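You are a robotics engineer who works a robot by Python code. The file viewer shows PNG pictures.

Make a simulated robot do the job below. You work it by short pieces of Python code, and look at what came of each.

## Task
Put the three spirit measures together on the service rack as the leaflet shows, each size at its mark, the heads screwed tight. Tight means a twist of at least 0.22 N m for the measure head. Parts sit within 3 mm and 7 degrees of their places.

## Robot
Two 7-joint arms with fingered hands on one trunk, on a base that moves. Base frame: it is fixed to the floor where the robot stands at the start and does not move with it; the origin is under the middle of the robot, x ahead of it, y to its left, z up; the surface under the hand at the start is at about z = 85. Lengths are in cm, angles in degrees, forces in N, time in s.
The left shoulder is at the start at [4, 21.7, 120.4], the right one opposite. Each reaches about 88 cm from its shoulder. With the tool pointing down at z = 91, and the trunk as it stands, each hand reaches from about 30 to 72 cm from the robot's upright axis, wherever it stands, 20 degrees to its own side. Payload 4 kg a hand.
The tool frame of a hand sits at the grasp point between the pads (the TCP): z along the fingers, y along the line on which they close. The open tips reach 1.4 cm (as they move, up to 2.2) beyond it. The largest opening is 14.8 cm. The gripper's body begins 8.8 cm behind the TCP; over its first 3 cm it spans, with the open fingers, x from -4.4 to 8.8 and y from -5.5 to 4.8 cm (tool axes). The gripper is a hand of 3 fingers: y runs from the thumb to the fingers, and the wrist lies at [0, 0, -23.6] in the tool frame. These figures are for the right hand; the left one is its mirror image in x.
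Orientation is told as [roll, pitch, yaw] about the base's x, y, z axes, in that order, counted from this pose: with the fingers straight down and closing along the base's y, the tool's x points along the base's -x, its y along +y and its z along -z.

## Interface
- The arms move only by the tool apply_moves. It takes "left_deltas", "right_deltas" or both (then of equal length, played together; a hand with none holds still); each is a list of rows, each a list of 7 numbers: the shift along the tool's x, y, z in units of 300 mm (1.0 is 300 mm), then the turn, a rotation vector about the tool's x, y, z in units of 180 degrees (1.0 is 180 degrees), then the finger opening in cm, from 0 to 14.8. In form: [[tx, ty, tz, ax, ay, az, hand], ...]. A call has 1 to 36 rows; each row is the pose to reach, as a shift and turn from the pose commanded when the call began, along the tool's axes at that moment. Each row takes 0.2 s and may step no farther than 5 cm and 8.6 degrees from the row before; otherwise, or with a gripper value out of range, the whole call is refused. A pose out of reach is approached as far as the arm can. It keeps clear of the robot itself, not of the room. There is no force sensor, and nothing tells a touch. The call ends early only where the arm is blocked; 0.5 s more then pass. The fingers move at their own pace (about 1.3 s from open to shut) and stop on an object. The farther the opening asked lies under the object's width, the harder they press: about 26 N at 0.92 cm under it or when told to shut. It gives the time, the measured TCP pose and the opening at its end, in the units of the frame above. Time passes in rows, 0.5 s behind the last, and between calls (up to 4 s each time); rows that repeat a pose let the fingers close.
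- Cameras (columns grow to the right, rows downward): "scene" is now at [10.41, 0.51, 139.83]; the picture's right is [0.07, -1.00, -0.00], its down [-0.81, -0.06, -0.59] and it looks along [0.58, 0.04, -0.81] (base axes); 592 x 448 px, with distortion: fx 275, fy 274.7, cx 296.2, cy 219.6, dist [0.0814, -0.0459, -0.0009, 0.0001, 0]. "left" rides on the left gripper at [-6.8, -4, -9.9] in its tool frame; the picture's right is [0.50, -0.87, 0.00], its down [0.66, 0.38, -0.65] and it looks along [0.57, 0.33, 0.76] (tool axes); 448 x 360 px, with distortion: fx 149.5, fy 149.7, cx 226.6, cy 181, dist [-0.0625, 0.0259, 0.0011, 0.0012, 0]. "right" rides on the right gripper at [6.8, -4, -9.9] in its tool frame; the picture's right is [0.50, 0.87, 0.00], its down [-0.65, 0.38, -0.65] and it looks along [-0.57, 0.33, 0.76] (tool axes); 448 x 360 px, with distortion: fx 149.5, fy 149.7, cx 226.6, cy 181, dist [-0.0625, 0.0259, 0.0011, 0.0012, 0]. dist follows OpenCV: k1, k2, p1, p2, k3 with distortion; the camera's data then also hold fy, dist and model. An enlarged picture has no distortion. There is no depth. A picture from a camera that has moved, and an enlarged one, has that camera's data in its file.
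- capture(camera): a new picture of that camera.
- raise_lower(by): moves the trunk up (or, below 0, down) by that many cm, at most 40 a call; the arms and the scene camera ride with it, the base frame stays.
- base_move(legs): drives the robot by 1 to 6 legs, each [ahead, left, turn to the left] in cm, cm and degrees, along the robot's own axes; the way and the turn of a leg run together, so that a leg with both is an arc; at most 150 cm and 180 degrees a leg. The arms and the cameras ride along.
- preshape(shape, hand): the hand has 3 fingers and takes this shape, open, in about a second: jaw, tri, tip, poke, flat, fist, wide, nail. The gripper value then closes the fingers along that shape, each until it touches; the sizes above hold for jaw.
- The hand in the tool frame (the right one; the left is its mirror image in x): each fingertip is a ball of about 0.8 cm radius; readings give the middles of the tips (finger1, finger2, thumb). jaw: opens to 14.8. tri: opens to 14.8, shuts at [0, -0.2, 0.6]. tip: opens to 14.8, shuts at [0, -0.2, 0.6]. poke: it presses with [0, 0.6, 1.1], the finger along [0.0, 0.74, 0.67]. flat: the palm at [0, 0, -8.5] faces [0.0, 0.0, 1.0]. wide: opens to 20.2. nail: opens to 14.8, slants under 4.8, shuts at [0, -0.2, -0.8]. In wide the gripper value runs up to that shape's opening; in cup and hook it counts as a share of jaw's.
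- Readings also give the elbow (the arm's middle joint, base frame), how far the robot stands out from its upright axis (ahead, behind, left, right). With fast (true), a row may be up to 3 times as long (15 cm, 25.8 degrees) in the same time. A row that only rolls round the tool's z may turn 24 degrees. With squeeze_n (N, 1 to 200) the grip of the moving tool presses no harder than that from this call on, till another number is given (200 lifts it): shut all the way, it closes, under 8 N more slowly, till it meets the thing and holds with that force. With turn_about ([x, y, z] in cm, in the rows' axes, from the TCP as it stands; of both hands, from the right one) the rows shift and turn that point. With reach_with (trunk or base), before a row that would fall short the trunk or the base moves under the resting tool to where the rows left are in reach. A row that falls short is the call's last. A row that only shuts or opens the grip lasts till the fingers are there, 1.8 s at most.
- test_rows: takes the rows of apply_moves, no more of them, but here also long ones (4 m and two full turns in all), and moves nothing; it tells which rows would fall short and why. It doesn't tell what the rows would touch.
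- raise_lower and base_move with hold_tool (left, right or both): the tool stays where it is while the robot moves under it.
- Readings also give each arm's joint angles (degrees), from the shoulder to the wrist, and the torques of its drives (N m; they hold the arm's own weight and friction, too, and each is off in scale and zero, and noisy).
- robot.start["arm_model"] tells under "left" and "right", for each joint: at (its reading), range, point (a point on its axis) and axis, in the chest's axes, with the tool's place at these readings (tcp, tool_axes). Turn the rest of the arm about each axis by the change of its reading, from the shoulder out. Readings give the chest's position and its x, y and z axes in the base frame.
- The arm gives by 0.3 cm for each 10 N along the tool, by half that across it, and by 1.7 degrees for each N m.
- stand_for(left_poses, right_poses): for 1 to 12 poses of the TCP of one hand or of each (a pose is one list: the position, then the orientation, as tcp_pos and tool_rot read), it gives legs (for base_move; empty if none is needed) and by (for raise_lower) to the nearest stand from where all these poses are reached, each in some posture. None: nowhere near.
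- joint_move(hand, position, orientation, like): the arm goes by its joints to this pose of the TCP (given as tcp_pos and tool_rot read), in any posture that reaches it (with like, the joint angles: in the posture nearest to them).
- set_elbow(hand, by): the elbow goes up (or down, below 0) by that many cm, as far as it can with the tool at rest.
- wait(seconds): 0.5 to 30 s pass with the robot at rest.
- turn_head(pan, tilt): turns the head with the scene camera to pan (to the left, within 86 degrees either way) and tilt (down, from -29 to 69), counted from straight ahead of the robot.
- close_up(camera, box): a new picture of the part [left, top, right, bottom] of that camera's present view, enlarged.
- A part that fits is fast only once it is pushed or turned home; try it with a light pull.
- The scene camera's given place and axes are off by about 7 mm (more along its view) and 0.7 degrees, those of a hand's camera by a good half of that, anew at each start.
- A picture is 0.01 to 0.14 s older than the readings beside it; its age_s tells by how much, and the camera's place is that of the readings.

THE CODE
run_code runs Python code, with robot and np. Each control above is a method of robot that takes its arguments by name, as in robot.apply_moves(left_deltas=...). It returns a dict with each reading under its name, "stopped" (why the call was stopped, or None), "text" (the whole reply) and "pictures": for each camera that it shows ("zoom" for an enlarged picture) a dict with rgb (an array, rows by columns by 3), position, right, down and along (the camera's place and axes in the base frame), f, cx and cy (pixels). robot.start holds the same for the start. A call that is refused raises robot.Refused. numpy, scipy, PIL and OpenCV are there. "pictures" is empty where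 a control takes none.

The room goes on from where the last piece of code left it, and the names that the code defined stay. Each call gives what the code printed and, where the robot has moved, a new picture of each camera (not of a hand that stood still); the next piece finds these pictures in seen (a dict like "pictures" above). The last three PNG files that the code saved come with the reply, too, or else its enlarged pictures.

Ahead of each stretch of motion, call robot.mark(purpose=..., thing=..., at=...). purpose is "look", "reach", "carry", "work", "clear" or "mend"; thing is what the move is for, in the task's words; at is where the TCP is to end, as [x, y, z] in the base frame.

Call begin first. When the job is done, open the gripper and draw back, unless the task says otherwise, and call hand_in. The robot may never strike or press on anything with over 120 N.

Request:
begin()

```text
The code runs in /workdir/runs/start0.
clock: 0.0
left_tcp_pos: [44.18, 9.32, 116.14]
left_tool_rot: [0.0, 0.1, 0.0]
left_finger_gap: 14.81
left_shape: jaw
left_fingertips: [[-7.03, 4.09, 0.6], [7.1, 4.09, 0.54], [-0.03, -8.15, 0.52]]
left_joint angles: [115.7, 26.7, -89.2, 101.3, -106.1, 120.2, -54.6]
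left_joint torques: [11.27, -0.56, 6.09, -0.92, 0.01, 0.04, -0.03]
left_elbow: [34.37, 35.37, 135.08]
right_tcp_pos: [40.94, -19.2, 111.14]
right_tool_rot: [0.0, 0.1, 0.0]
right_finger_gap: 14.78
right_shape: jaw
right_fingertips: [[7.05, 4.15, 0.55], [-7.19, 4.13, 0.68], [-0.01, -8.19, 0.61]]
right_joint angles: [100.5, 43.0, -74.5, 117.3, -122.5, 134.7, 117.7]
right_joint torques: [15.68, -2.38, 7.16, -1.58, -0.13, 0.33, -0.05]
right_elbow: [32.31, -44.57, 126.45]
trunk travel left (down, up): [-37.5, 13.1]
robot x, y, heading: [-0.47, -0.23, 0.1]
stands out: [53.8, 27.6, 41.3, 51.6]
chest position: [0.65, -0.04, 120.32]
chest axes: [[1.0, 0.0, -0.0045], [0.0, 1.0, 0.0005], [0.0045, -0.0005, 1.0]]
head pan, tilt: [4.2, 53.9]
at 0 s; pictures: scene, right, left
```

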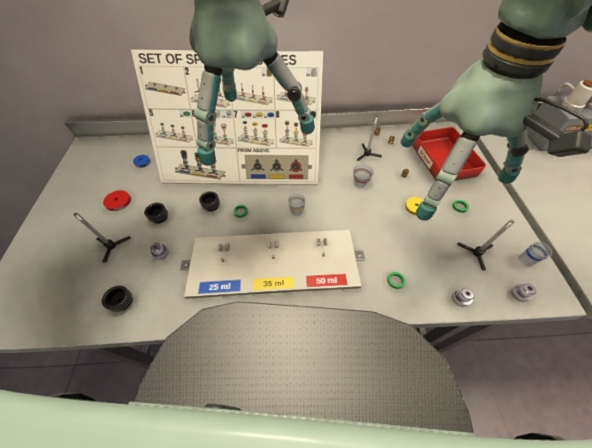

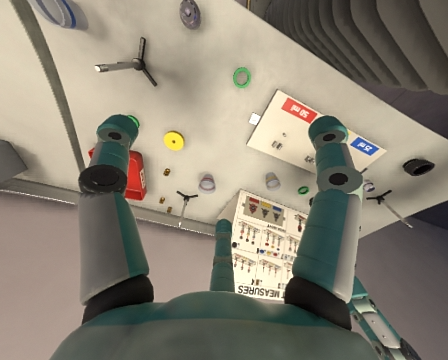

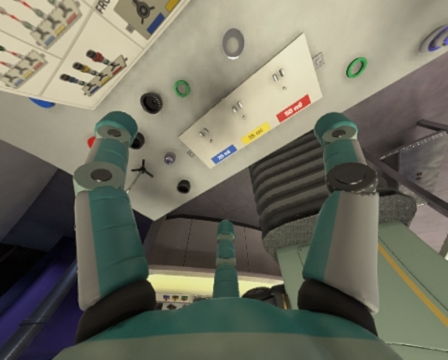

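```python
from PIL import Image
print(robot.start.keys())
print(robot.start['arm_model'])
for k,v in robot.start['pictures'].items():
    print(k,{a:b for a,b in v.items() if a!='rgb'})
def zoom(cam,box,name):
    r=robot.close_up(camera=cam,box=box)
    p=r['pictures']['zoom']
    Image.fromarray(p['rgb']).save(name+'.png')
    return p
z1=zoom('scene',[125,40,335,195],'z1')
print(z1['rgb'].shape,{a:b for a,b in z1.items() if a!='rgb'})
```

```text
dict_keys(['stopped', 'text', 'clock', 'left_tcp_pos', 'left_tool_rot', 'left_finger_gap', 'left_shape', 'left_fingertips', 'left_joint angles', 'left_joint torques', 'left_elbow', 'right_tcp_pos', 'right_tool_rot', 'right_finger_gap', 'right_shape', 'right_fingertips', 'right_joint angles', 'right_joint torques', 'right_elbow', 'trunk travel left (down, up)', 'robot x, y, heading', 'stands out', 'chest position', 'chest axes', 'head pan, tilt', 'pictures', 'arm_model'])
{'left': {'at': [115.66, 26.74, -89.17, 101.34, -106.15, 120.18, -54.57], 'range': [[-66.0, 170.0], [-23.0, 147.0], [-147.0, 147.0], [2.0, 144.0], [-164.0, 164.0], [-164.0, 164.0], [-172.0, 172.0]], 'point': [[3.46, 14.7, 0.09], [3.46, 21.72, 0.09], [12.26, 26.65, 4.36], [33.99, 35.47, 14.97], [38.66, 27.7, 17.39], [43.06, 9.49, 19.83], [43.1, 9.49, 14.33]], 'axis': [[0.0, -1.0, 0.0005], [-0.4371, 0.0005, 0.8994], [-0.8033, -0.4501, -0.3901], [0.4429, -0.0134, -0.8965], [-0.2325, 0.964, -0.1292], [0.4972, 0.7064, 0.5038], [-0.0081, 0.0006, 1.0]], 'slides': [False, False, False, False, False, False, False], 'tcp': [43.25, 9.48, -3.74], 'tool_axes': [[-1.0, -0.001, -0.0081], [-0.001, 1.0, -0.0006], [0.0081, -0.0006, -1.0]]}, 'right': {'at': [100.52, 43.01, -74.54, 117.35, -122.52, 134.69, 117.72], 'range': [[-66.0, 170.0], [-23.0, 147.0], [-147.0, 147.0], [2.0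, 144.0], [-164.0, 164.0], [-164.0, 164.0], [-172.0, 172.0]], 'point': [[3.46, -14.58, 0.11], [3.46, -21.6, 0.11], [11.33, -29.07, 1.61], [31.49, -44.39, 6.27], [36.0, -36.88, 9.64], [39.77, -19.14, 14.91], [39.81, -19.14, 9.41]], 'axis': [[0.0, -1.0, 0.0005], [0.187, -0.0005, -0.9824], [0.7183, -0.6821, 0.1371], [-0.3589, -0.1945, 0.9129], [0.1994, 0.9395, 0.2786], [-0.399, 0.7664, -0.5035], [0.0078, -0.0002, -1.0]], 'slides': [False, False, False, False, False, False, False], 'tcp': [39.95, -19.14, -8.66], 'tool_axes': [[-1.0, -0.0002, -0.0078], [-0.0002, 1.0, -0.0002], [0.0078, -0.0002, -1.0]]}}
scene {'position': array([ 10.41,   0.51, 139.83]), 'right': array([ 7.390e-02, -9.973e-01, -8.000e-04]), 'down': array([-0.8085, -0.0594, -0.5855]), 'along': array([ 0.5839,  0.044 , -0.8106]), 'f': 275.0, 'cx': 296.2, 'cy': 219.6, 'fy': 274.7, 'dist': array([ 0.0814, -0.0459, -0.0009,  0.0001,  0.    ]), 'model': 'radial', 'age_s': 0.042}
right {'position': array([ 34.05, -23.18, 121.19]), 'right': array([-0.4993,  0.8664,  0.0023]), 'down': array([0.6559, 0.3763, 0.6544]), 'along': array([ 0.5661,  0.3282, -0.7561]), 'f': 149.5, 'cx': 226.6, 'cy': 181.0, 'fy': 149.7, 'dist': array([-0.0625,  0.0259,  0.0011,  0.0012,  0.    ]), 'model': 'radial', 'age_s': 0.053}
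left {'position': array([ 51.16,   5.49, 126.07]), 'right': array([-5.001e-01, -8.660e-01,  1.000e-04]), 'down': array([-0.6549,  0.3782,  0.6543]), 'along': array([-0.5666,  0.3271, -0.7563]), 'f': 149.5, 'cx': 226.6, 'cy': 181.0, 'fy': 149.7, 'dist': array([-0.0625,  0.0259,  0.0011,  0.0012,  0.    ]), 'model': 'radial', 'age_s': 0.026}
(450, 592, 3) {'position': array([ 10.41,   0.51, 139.83]), 'right': array([ 7.390e-02, -9.973e-01, -8.000e-04]), 'down': array([-0.8085, -0.0594, -0.5855]), 'along': array([ 0.5839,  0.044 , -0.8106]), 'f': 790.6, 'cx': 480.6, 'cy': 511.0, 'age_s': 0.042}
at 0 s; pictures: z1.png
```

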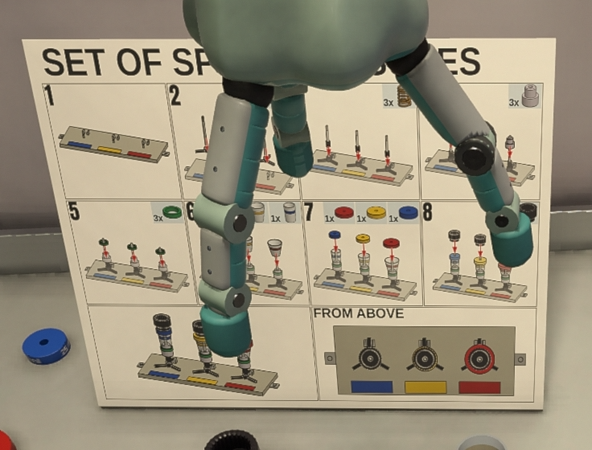

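```python
def zs(cam,box,name,scale=1.6,rot=0):
    r=robot.close_up(camera=cam,box=box)
    p=r['pictures']['zoom']
    im=Image.fromarray(p['rgb'])
    if rot: im=im.rotate(rot,expand=True)
    if scale!=1: im=im.resize((int(im.width*scale),int(im.height*scale)),Image.LANCZOS)
    im.save(name+'.png')
    return p
a=zs('scene',[135,62,235,137],'a')
b=zs('scene',[225,62,325,137],'b')
c=zs('right',[225,185,315,300],'c',rot=180)
```

```text
at 0 s; pictures: a.png, b.png, c.png
```

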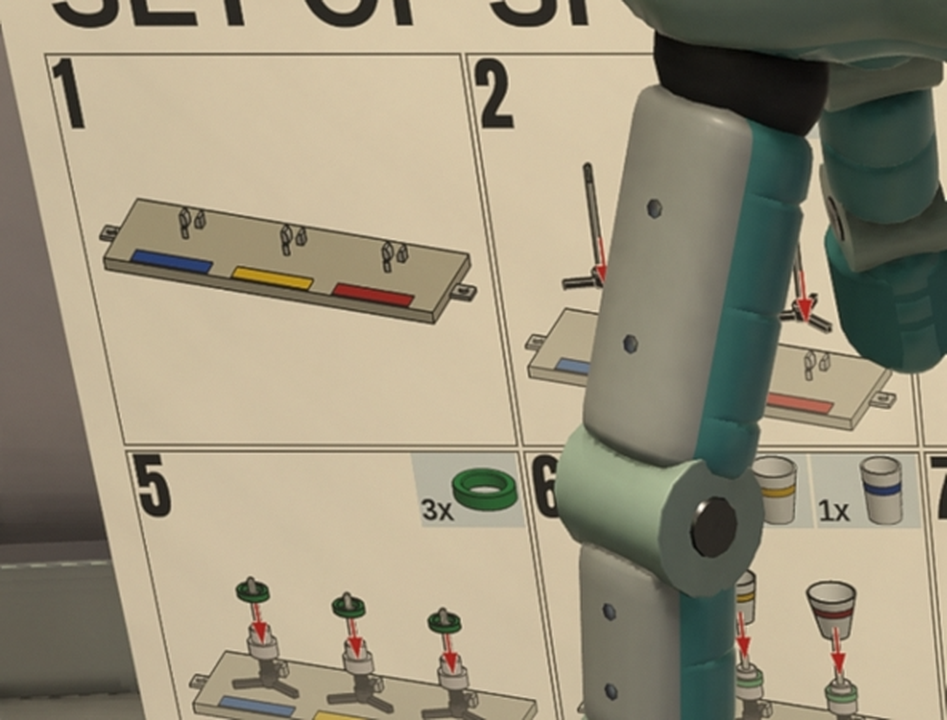

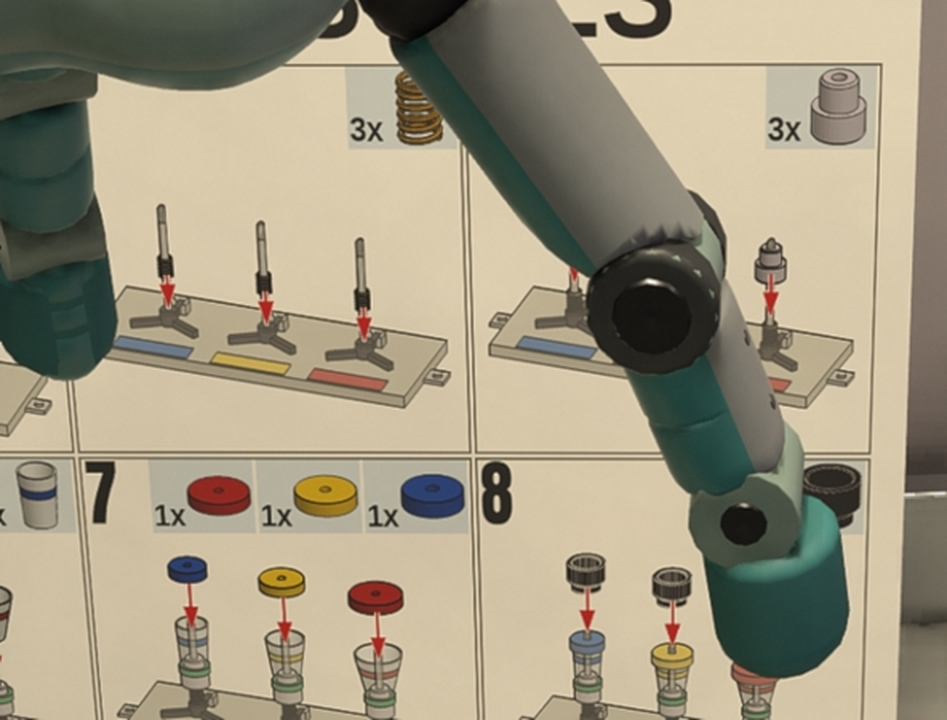

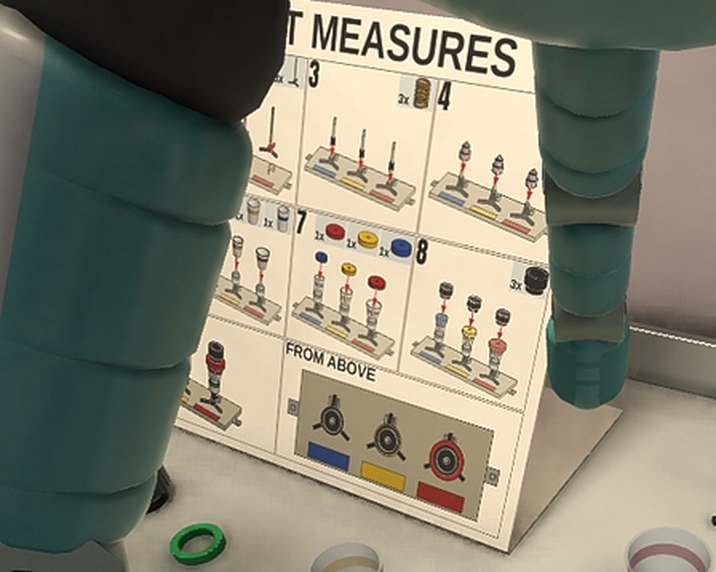

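```python
a=zs('scene',[230,140,325,190],'a')
b=zs('scene',[150,130,240,190],'b')
c=zs('scene',[175,220,375,305],'c',2)
```

```text
at 0 s; pictures: a.png, b.png, c.png
```

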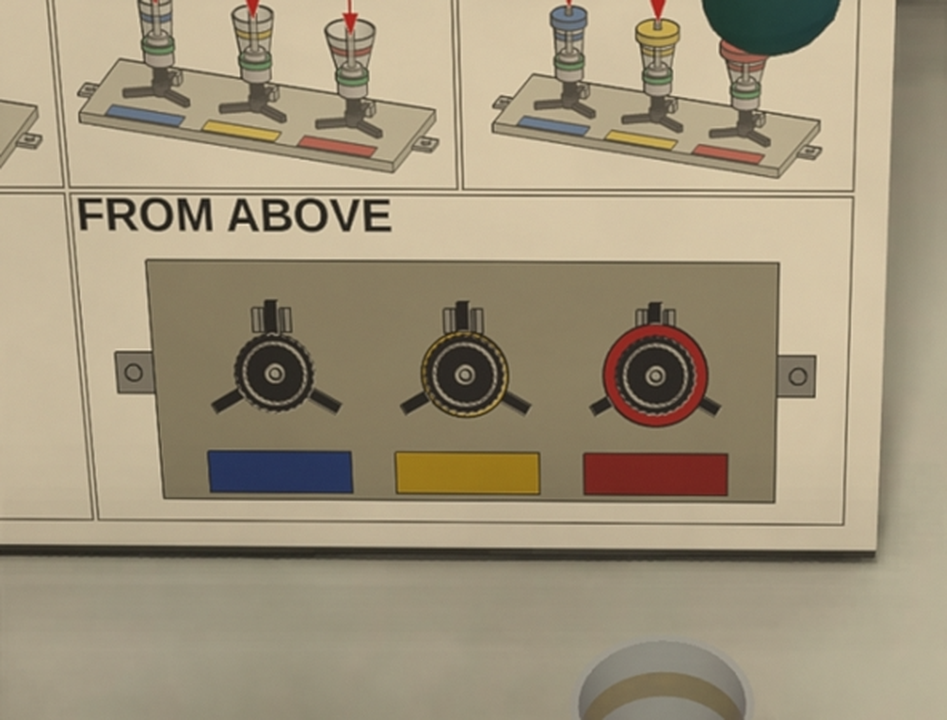

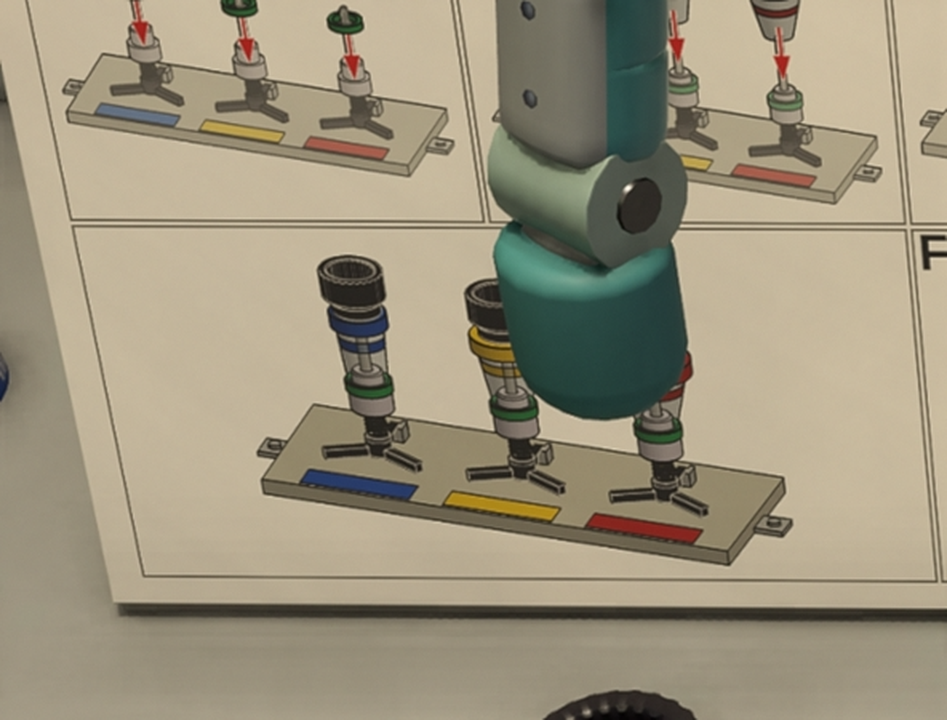

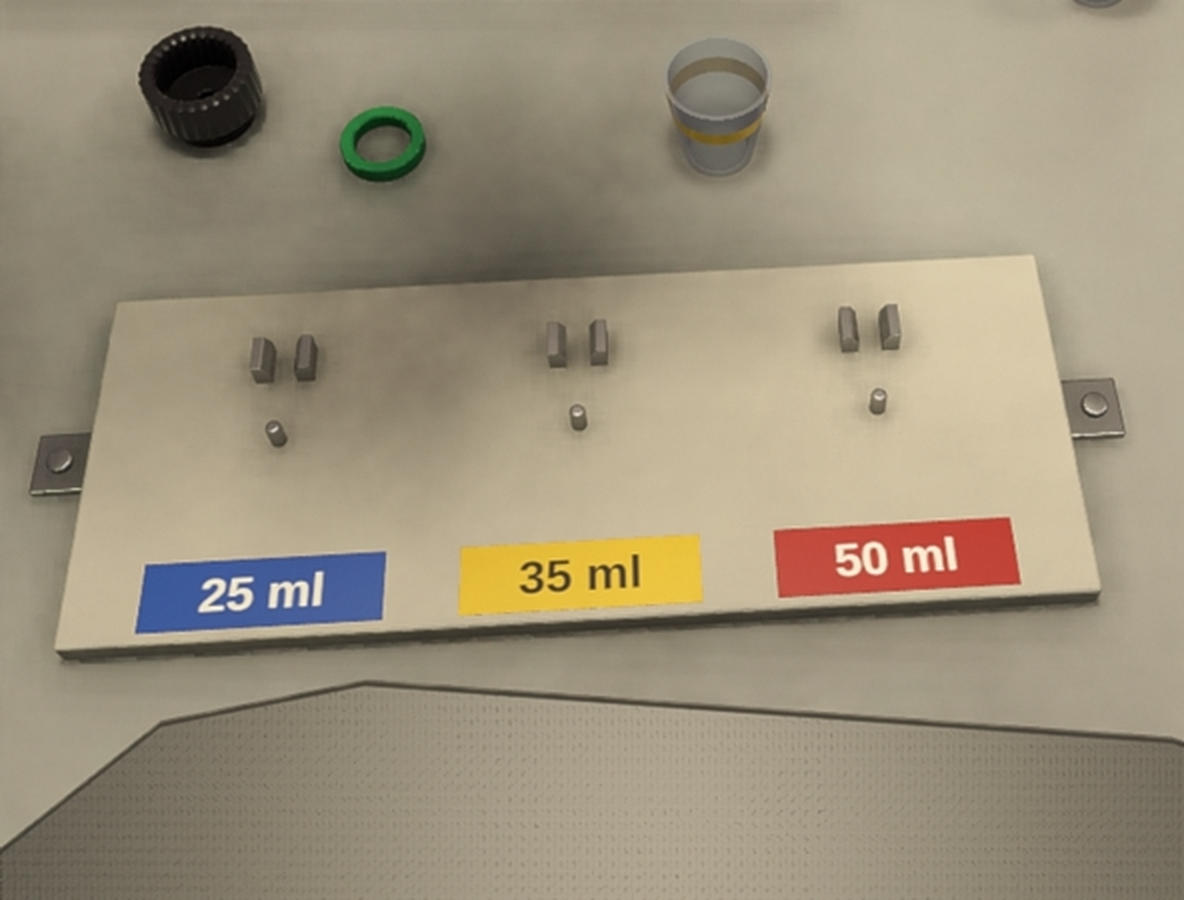

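```python
a=zs('scene',[60,180,180,320],'a',2)
b=zs('scene',[340,105,440,225],'b',2)
c=zs('scene',[435,190,565,320],'c',2)
```

```text
at 0 s; pictures: a.png, b.png, c.png
```

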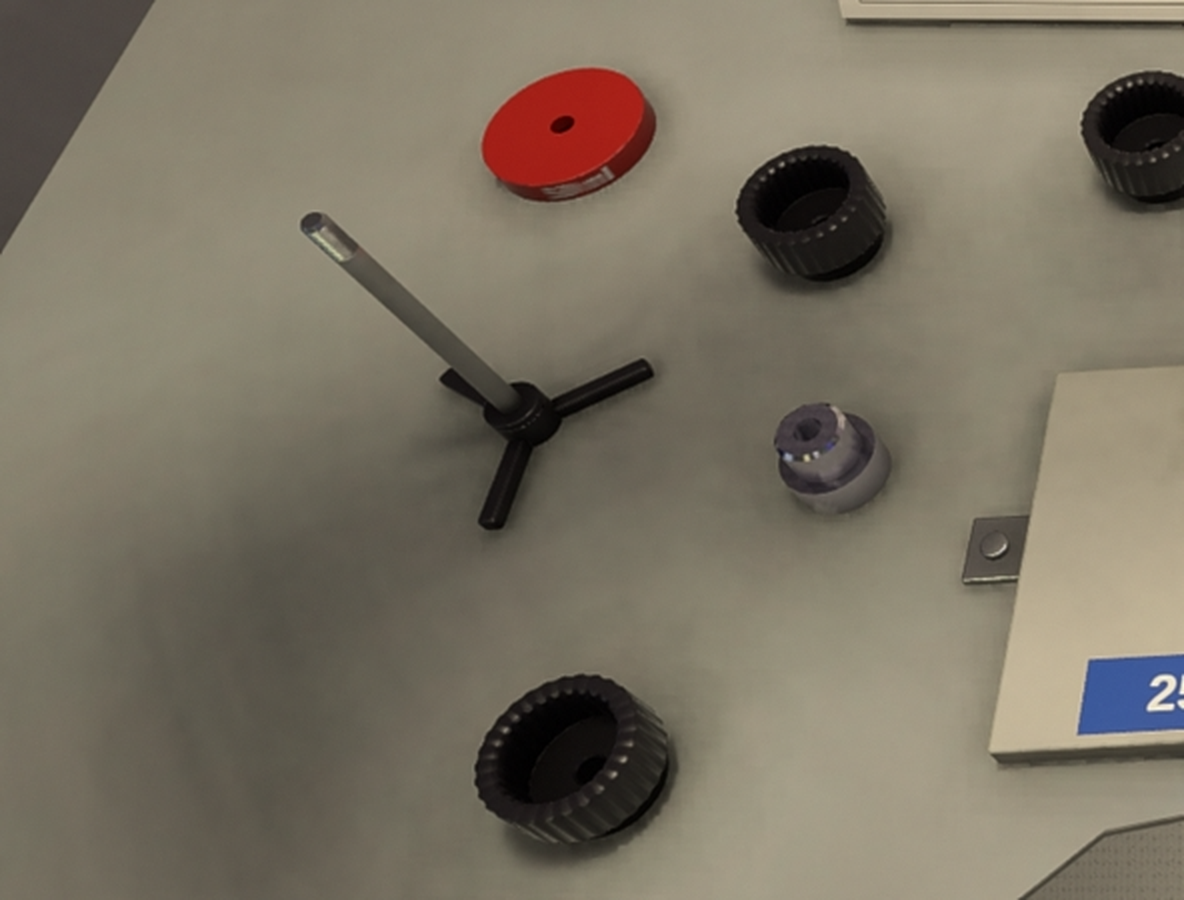

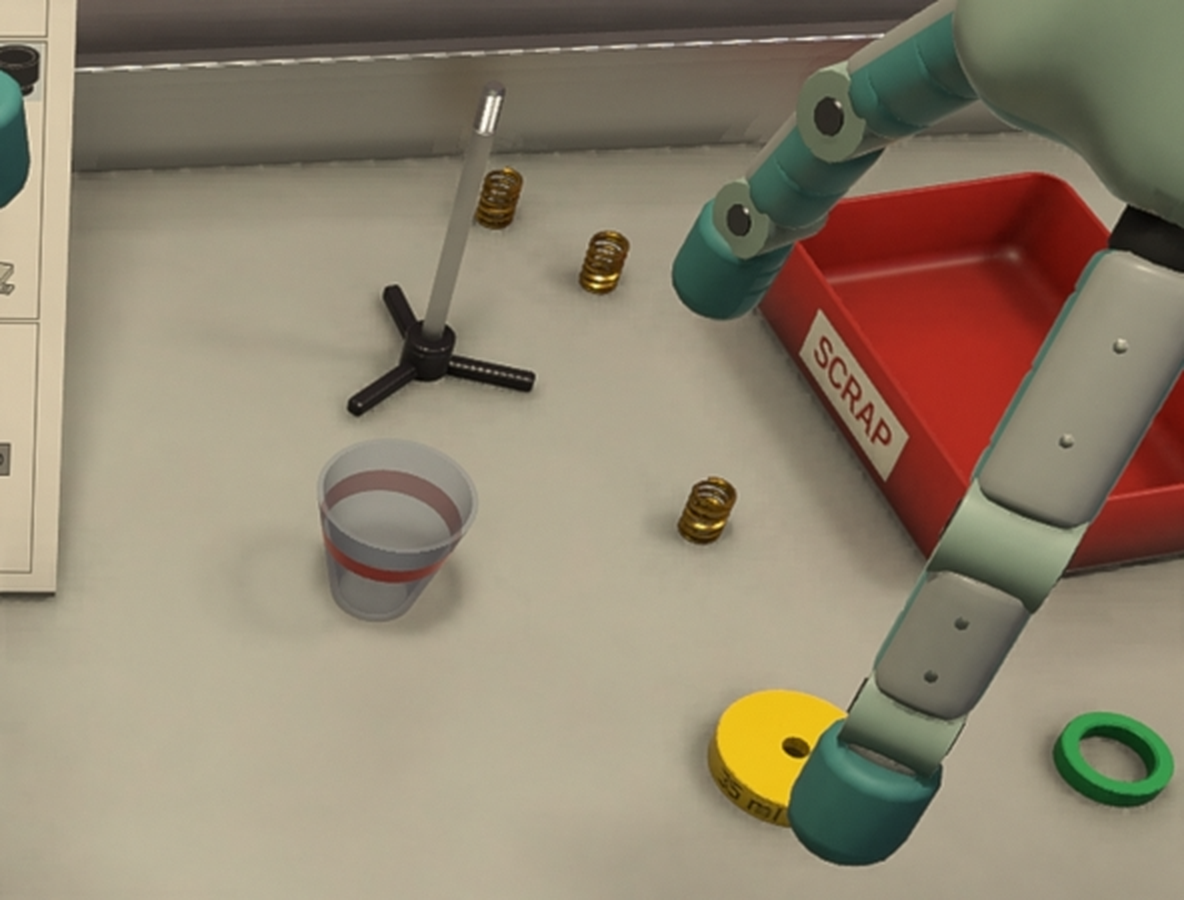

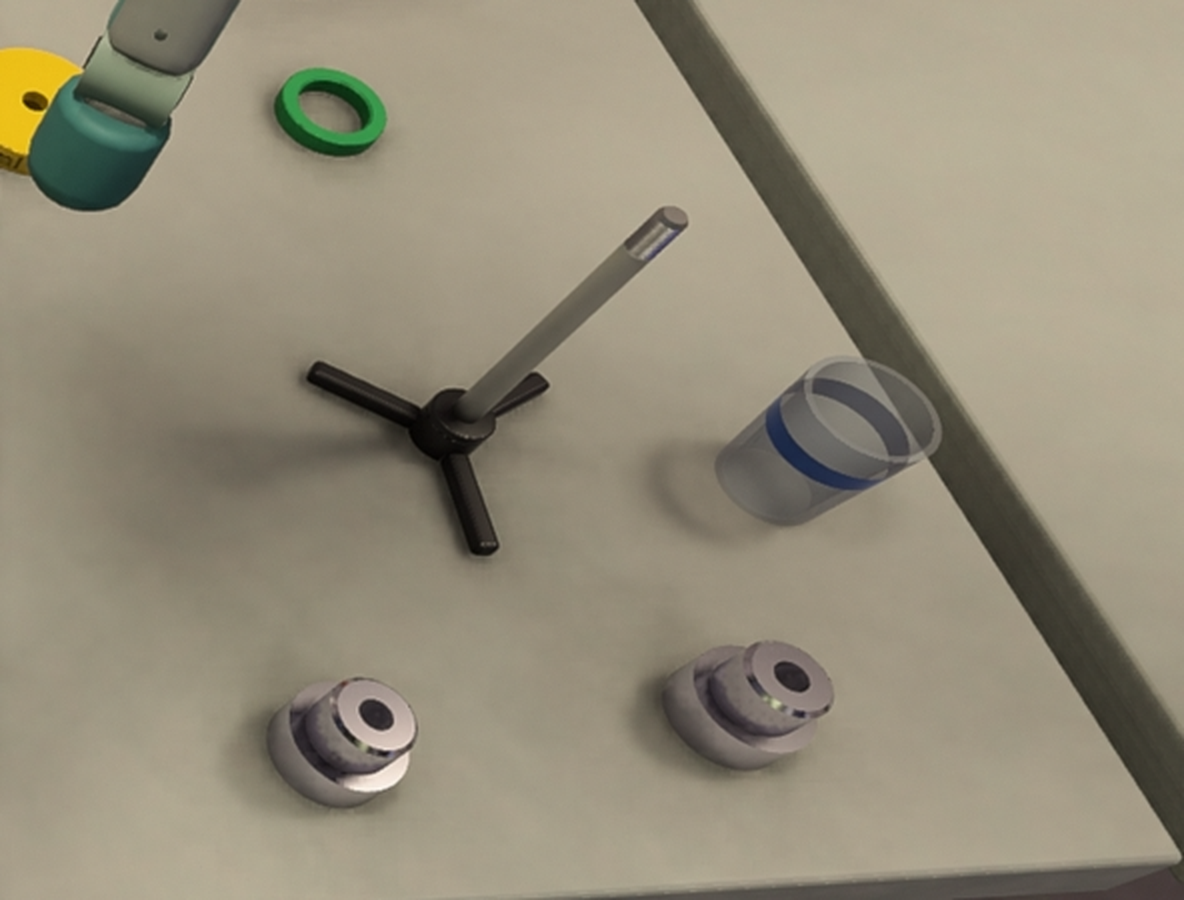

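```python
import cv2, json, pickle
from scipy.spatial.transform import Rotation as Rot
from scipy.optimize import least_squares
np.set_printoptions(precision=2,suppress=True,linewidth=160)
def camR(p):
    R=np.array([p['right'],p['down'],p['along']]).T
    U,_,Vt=np.linalg.svd(R); return U@Vt
def norm_xy(p,uv):
    uv=np.array(uv,float).reshape(-1,1,2)
    K=np.array([[p['f'],0,p['cx']],[0,p.get('fy',p['f']),p['cy']],[0,0,1]])
    d=np.array(p['dist']) if 'dist' in p else np.zeros(5)
    return cv2.undistortPointsIter(uv,K,d,None,None,(cv2.TERM_CRITERIA_COUNT|cv2.TERM_CRITERIA_EPS,100,1e-9)).reshape(-1,2)
def hit0(p,uv,z):
    n=norm_xy(p,uv)[0]; d=camR(p)@np.array([n[0],n[1],1]); o=np.array(p['position'])
    return o+d*(z-o[2])/d[2]
S0=robot.start['pictures']
px=dict(plL=(108,245),plF=(369,152),plR=(477,253),sp1=(377,133),sp2=(391,142),sp3=(404,175),boL=(159,252),boM=(461,298),boR=(521,293),
 riL=(240,212),riM=(397,281),riR=(460,207),glY=(297,210),glR=(360,183),glB=(529,258),diB=(141,162),diR=(117,201),diY=(414,206),he1=(157,215),he2=(210,204),he3=(119,299),
 pin1=(223,261),pin2=(273,258),pin3=(324,255))
for k,v in px.items():
    P=hit0(S0['scene'],v,85); print(k,P,np.hypot(*P[:2]).round(1))
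```

```text
plL [39.73 45.18 85.  ] 60.2
plF [ 76.05 -16.14  85.  ] 77.7
plR [ 43.72 -36.96  85.  ] 57.3
sp1 [ 85.09 -19.24  85.  ] 87.2
sp2 [ 80.97 -23.04  85.  ] 84.2
sp3 [ 67.12 -24.9   85.  ] 71.6
boL [38.74 33.36 85.  ] 51.1
boM [ 33.02 -30.74  85.  ] 45.1
boR [ 35.06 -42.75  85.  ] 55.3
riL [51.21 17.68 85.  ] 54.2
riM [ 35.61 -18.74  85.  ] 40.2
riR [ 56.71 -36.8   85.  ] 67.6
glY [52.9  3.5 85. ] 53.0
glR [ 63.34 -12.81  85.  ] 64.6
glB [ 43.31 -47.52  85.  ] 64.3
diB [66.69 48.67 85.  ] 82.6
diR [52.33 48.94 85.  ] 71.6
diY [ 56.27 -25.74  85.  ] 61.9
he1 [48.77 37.57 85.  ] 61.6
he2 [53.18 25.72 85.  ] 59.1
he3 [27.83 37.21 85.  ] 46.5
pin1 [37.47 18.75 85.  ] 41.9
pin2 [38.97  7.86 85.  ] 39.8
pin3 [40.57 -3.47 85.  ] 40.7
at 0 s; pictures: none, as the robot has not moved
```

```python
a=zs('right',[150,0,448,200],'a',2)
b=zs('left',[150,0,448,300],'b',2)
c=zs('right',[0,0,250,240],'c',2)
```

```text
at 0 s; pictures: a.png, b.png, c.png
```

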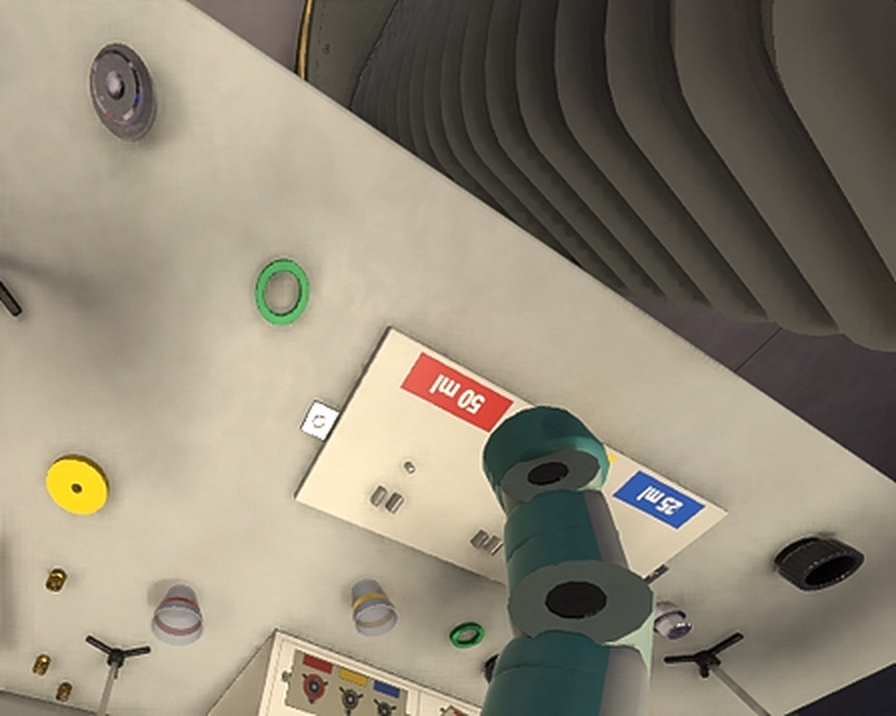

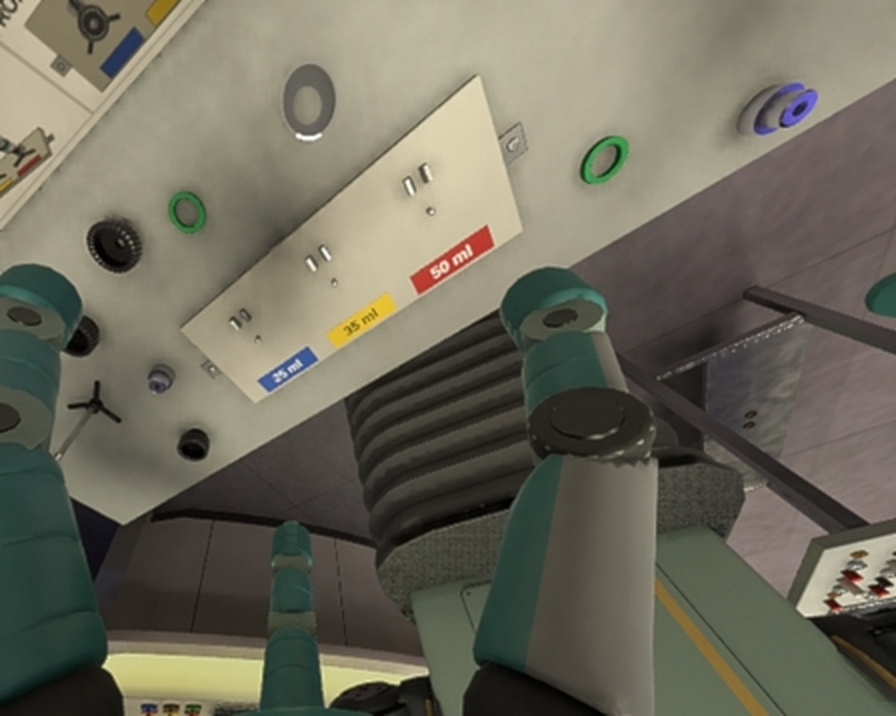

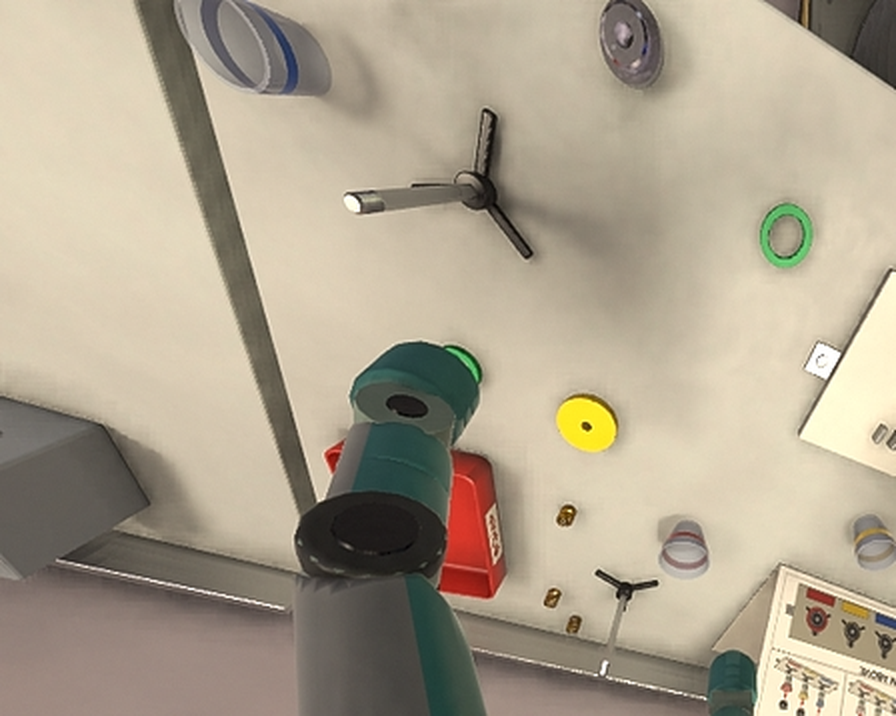

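```python
import time
t0=time.time()
r=robot.close_up(camera='scene',box=[200,200,298.67,274.67])
p=r['pictures']['zoom']; print(p['rgb'].shape,p['f'],p['cx'],p['cy'],r['text'],time.time()-t0)
r=robot.close_up(camera='left',box=[200,100,274.67,160])
p=r['pictures']['zoom']; print(p['rgb'].shape,p['f'],p['cx'],p['cy'],r['text'],time.time()-t0)
r=robot.close_up(camera='left',box=[200,100,260,160])
p=r['pictures']['zoom']; print(p['rgb'].shape,p['f'],p['cx'],p['cy'],time.time()-t0)
r=robot.capture(camera='left'); print(r['text']); print({a:b for a,b in r['pictures']['left'].items() if a!='rgb'})
print(robot.start['text'])
```

```text
(450, 592, 3) 1660.0 576.1 118.3 6.04 times; it has an f, cx and cy of its own 0.7519469261169434
(358, 448, 3) 867.2 160.2 480.3 5.80 times; it has an f, cx and cy of its own 1.1449124813079834
(358, 448, 3) 869.8 203.9 480.6 1.5218970775604248
taken
{'position': array([ 51.16,   5.49, 126.07]), 'right': array([-0.5 , -0.87,  0.  ]), 'down': array([-0.65,  0.38,  0.65]), 'along': array([-0.57,  0.33, -0.76]), 'f': 149.5, 'cx': 226.6, 'cy': 181.0, 'fy': 149.7, 'dist': array([-0.06,  0.03,  0.  ,  0.  ,  0.  ]), 'model': 'radial', 'age_s': 0.026}
clock: 0.0
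left_tcp_pos: [44.18, 9.32, 116.14]
left_tool_rot: [0.0, 0.1, 0.0]
left_finger_gap: 14.81
left_shape: jaw
left_fingertips: [[-7.03, 4.09, 0.6], [7.1, 4.09, 0.54], [-0.03, -8.15, 0.52]]
left_joint angles: [115.7, 26.7, -89.2, 101.3, -106.1, 120.2, -54.6]
left_joint torques: [11.27, -0.56, 6.09, -0.92, 0.01, 0.04, -0.03]
left_elbow: [34.37, 35.37, 135.08]
right_tcp_pos: [40.94, -19.2, 111.14]
right_tool_rot: [0.0, 0.1, 0.0]
right_finger_gap: 14.78
right_shape: jaw
right_fingertips: [[7.05, 4.15, 0.55], [-7.19, 4.13, 0.68], [-0.01, -8.19, 0.61]]
right_joint angles: [100.5, 43.0, -74.5, 117.3, -122.5, 134.7, 117.7]
right_joint torques: [15.68, -2.38, 7.16, -1.58, -0.13, 0.33, -0.05]
right_elbow: [32.31, -44.57, 126.45]
trunk travel left (down, up): [-37.5, 13.1]
robot x, y, heading: [-0.47, -0.23, 0.1]
stands out: [53.8, 27.6, 41.3, 51.6]
chest position: [0.65, -0.04, 120.32]
chest axes: [[1.0, 0.0, -0.0045], [0.0, 1.0, 0.0005], [0.0045, -0.0005, 1.0]]
head pan, tilt: [4.2, 53.9]
at 0 s; pictures: 015_zoom.png, 016_zoom.png, 017_zoom.png
```

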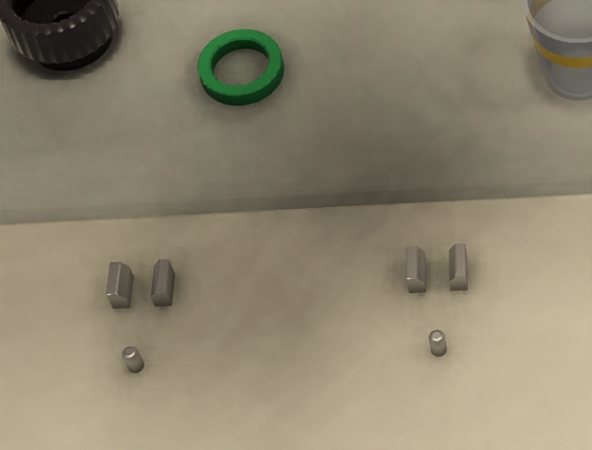

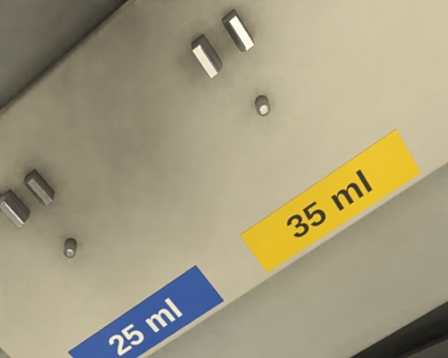

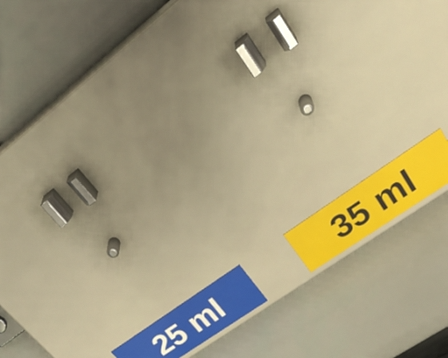

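```python
SZ={'scene':(592,448),'left':(448,360),'right':(448,360)}
INTR={k:{a:S0[k][a] for a in ('f','fy','cx','cy','dist')} for k in S0}
def mosaic(cam,box=None,mag=6):
    W,H=SZ[cam]
    if box is None: box=[0,0,W,H]
    box=[max(0,box[0]),max(0,box[1]),min(W,box[2]),min(H,box[3])]
    tw,th=W/mag,H/mag
    nx=max(1,int(np.ceil((box[2]-box[0]-tw)/(tw*0.88)-1e-6))+1); ny=max(1,int(np.ceil((box[3]-box[1]-th)/(th*0.88)-1e-6))+1)
    xs=np.linspace(box[0],box[2]-tw,nx) if nx>1 else [np.clip((box[0]+box[2]-tw)/2,0,W-tw)]
    ys=np.linspace(box[1],box[3]-th,ny) if ny>1 else [np.clip((box[1]+box[3]-th)/2,0,H-th)]
    tiles=[]
    for y in ys:
        for x in xs:
            tiles.append(robot.close_up(camera=cam,box=[float(x),float(y),float(x+tw),float(y+th)])['pictures']['zoom'])
    F=INTR[cam]['f']*mag
    ext=np.array([[(-t['cx'])/t['f'],(-t['cy'])/t['f'],(t['rgb'].shape[1]-t['cx'])/t['f'],(t['rgb'].shape[0]-t['cy'])/t['f']] for t in tiles])
    x0,y0,x1,y1=ext[:,0].min(),ext[:,1].min(),ext[:,2].max(),ext[:,3].max()
    cx,cy=-x0*F,-y0*F; w,h=int((x1-x0)*F),int((y1-y0)*F)
    acc=np.zeros((h,w,3),np.float32); wt=np.zeros((h,w),np.float32)
    for t in tiles:
        s=F/t['f']; th_,tw_=t['rgb'].shape[:2]
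        ox=int(max(0,np.floor(cx-s*t['cx']))); oy=int(max(0,np.floor(cy-s*t['cy'])))
        ww=min(w-ox,int(tw_*s)+2); hh=min(h-oy,int(th_*s)+2)
        M=np.array([[s,0,cx-s*t['cx']-ox],[0,s,cy-s*t['cy']-oy]])
        wy=np.minimum(np.arange(th_),np.arange(th_)[::-1])[:,None]; wx=np.minimum(np.arange(tw_),np.arange(tw_)[::-1])[None,:]
        m=(np.minimum(wy,wx).astype(np.float32))**2
        im=cv2.warpAffine(t['rgb'].astype(np.float32),M,(ww,hh),flags=cv2.INTER_CUBIC,borderMode=cv2.BORDER_REPLICATE); mm=cv2.warpAffine(m,M,(ww,hh))
        acc[oy:oy+hh,ox:ox+ww]+=im*mm[...,None]; wt[oy:oy+hh,ox:ox+ww]+=mm
    rgb=np.clip(acc/np.maximum(wt,1e-6)[...,None],0,255).astype(np.uint8)
    t=tiles[0]
    return dict(rgb=rgb,f=F,cx=cx,cy=cy,position=np.array(t['position']),right=t['right'],down=t['down'],along=t['along'],cam=cam)
t0=time.time()
M0={}
M0['scene']=mosaic('scene',[50,40,592,360])
M0['left']=mosaic('left',[0,0,448,240])
M0['right']=mosaic('right',[0,0,448,290])
print(time.time()-t0,[m['rgb'].shape for m in M0.values()])
for k in M0: Image.fromarray(M0[k]['rgb']).resize((M0[k]['rgb'].shape[1]//2,M0[k]['rgb'].shape[0]//2),Image.LANCZOS).save('m_'+k+'.png')
```

```text
52.2487998008728 [(1894, 3177, 3), (1498, 2756, 3), (1806, 2756, 3)]
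at 0 s; pictures: m_scene.png, m_left.png, m_right.png
```

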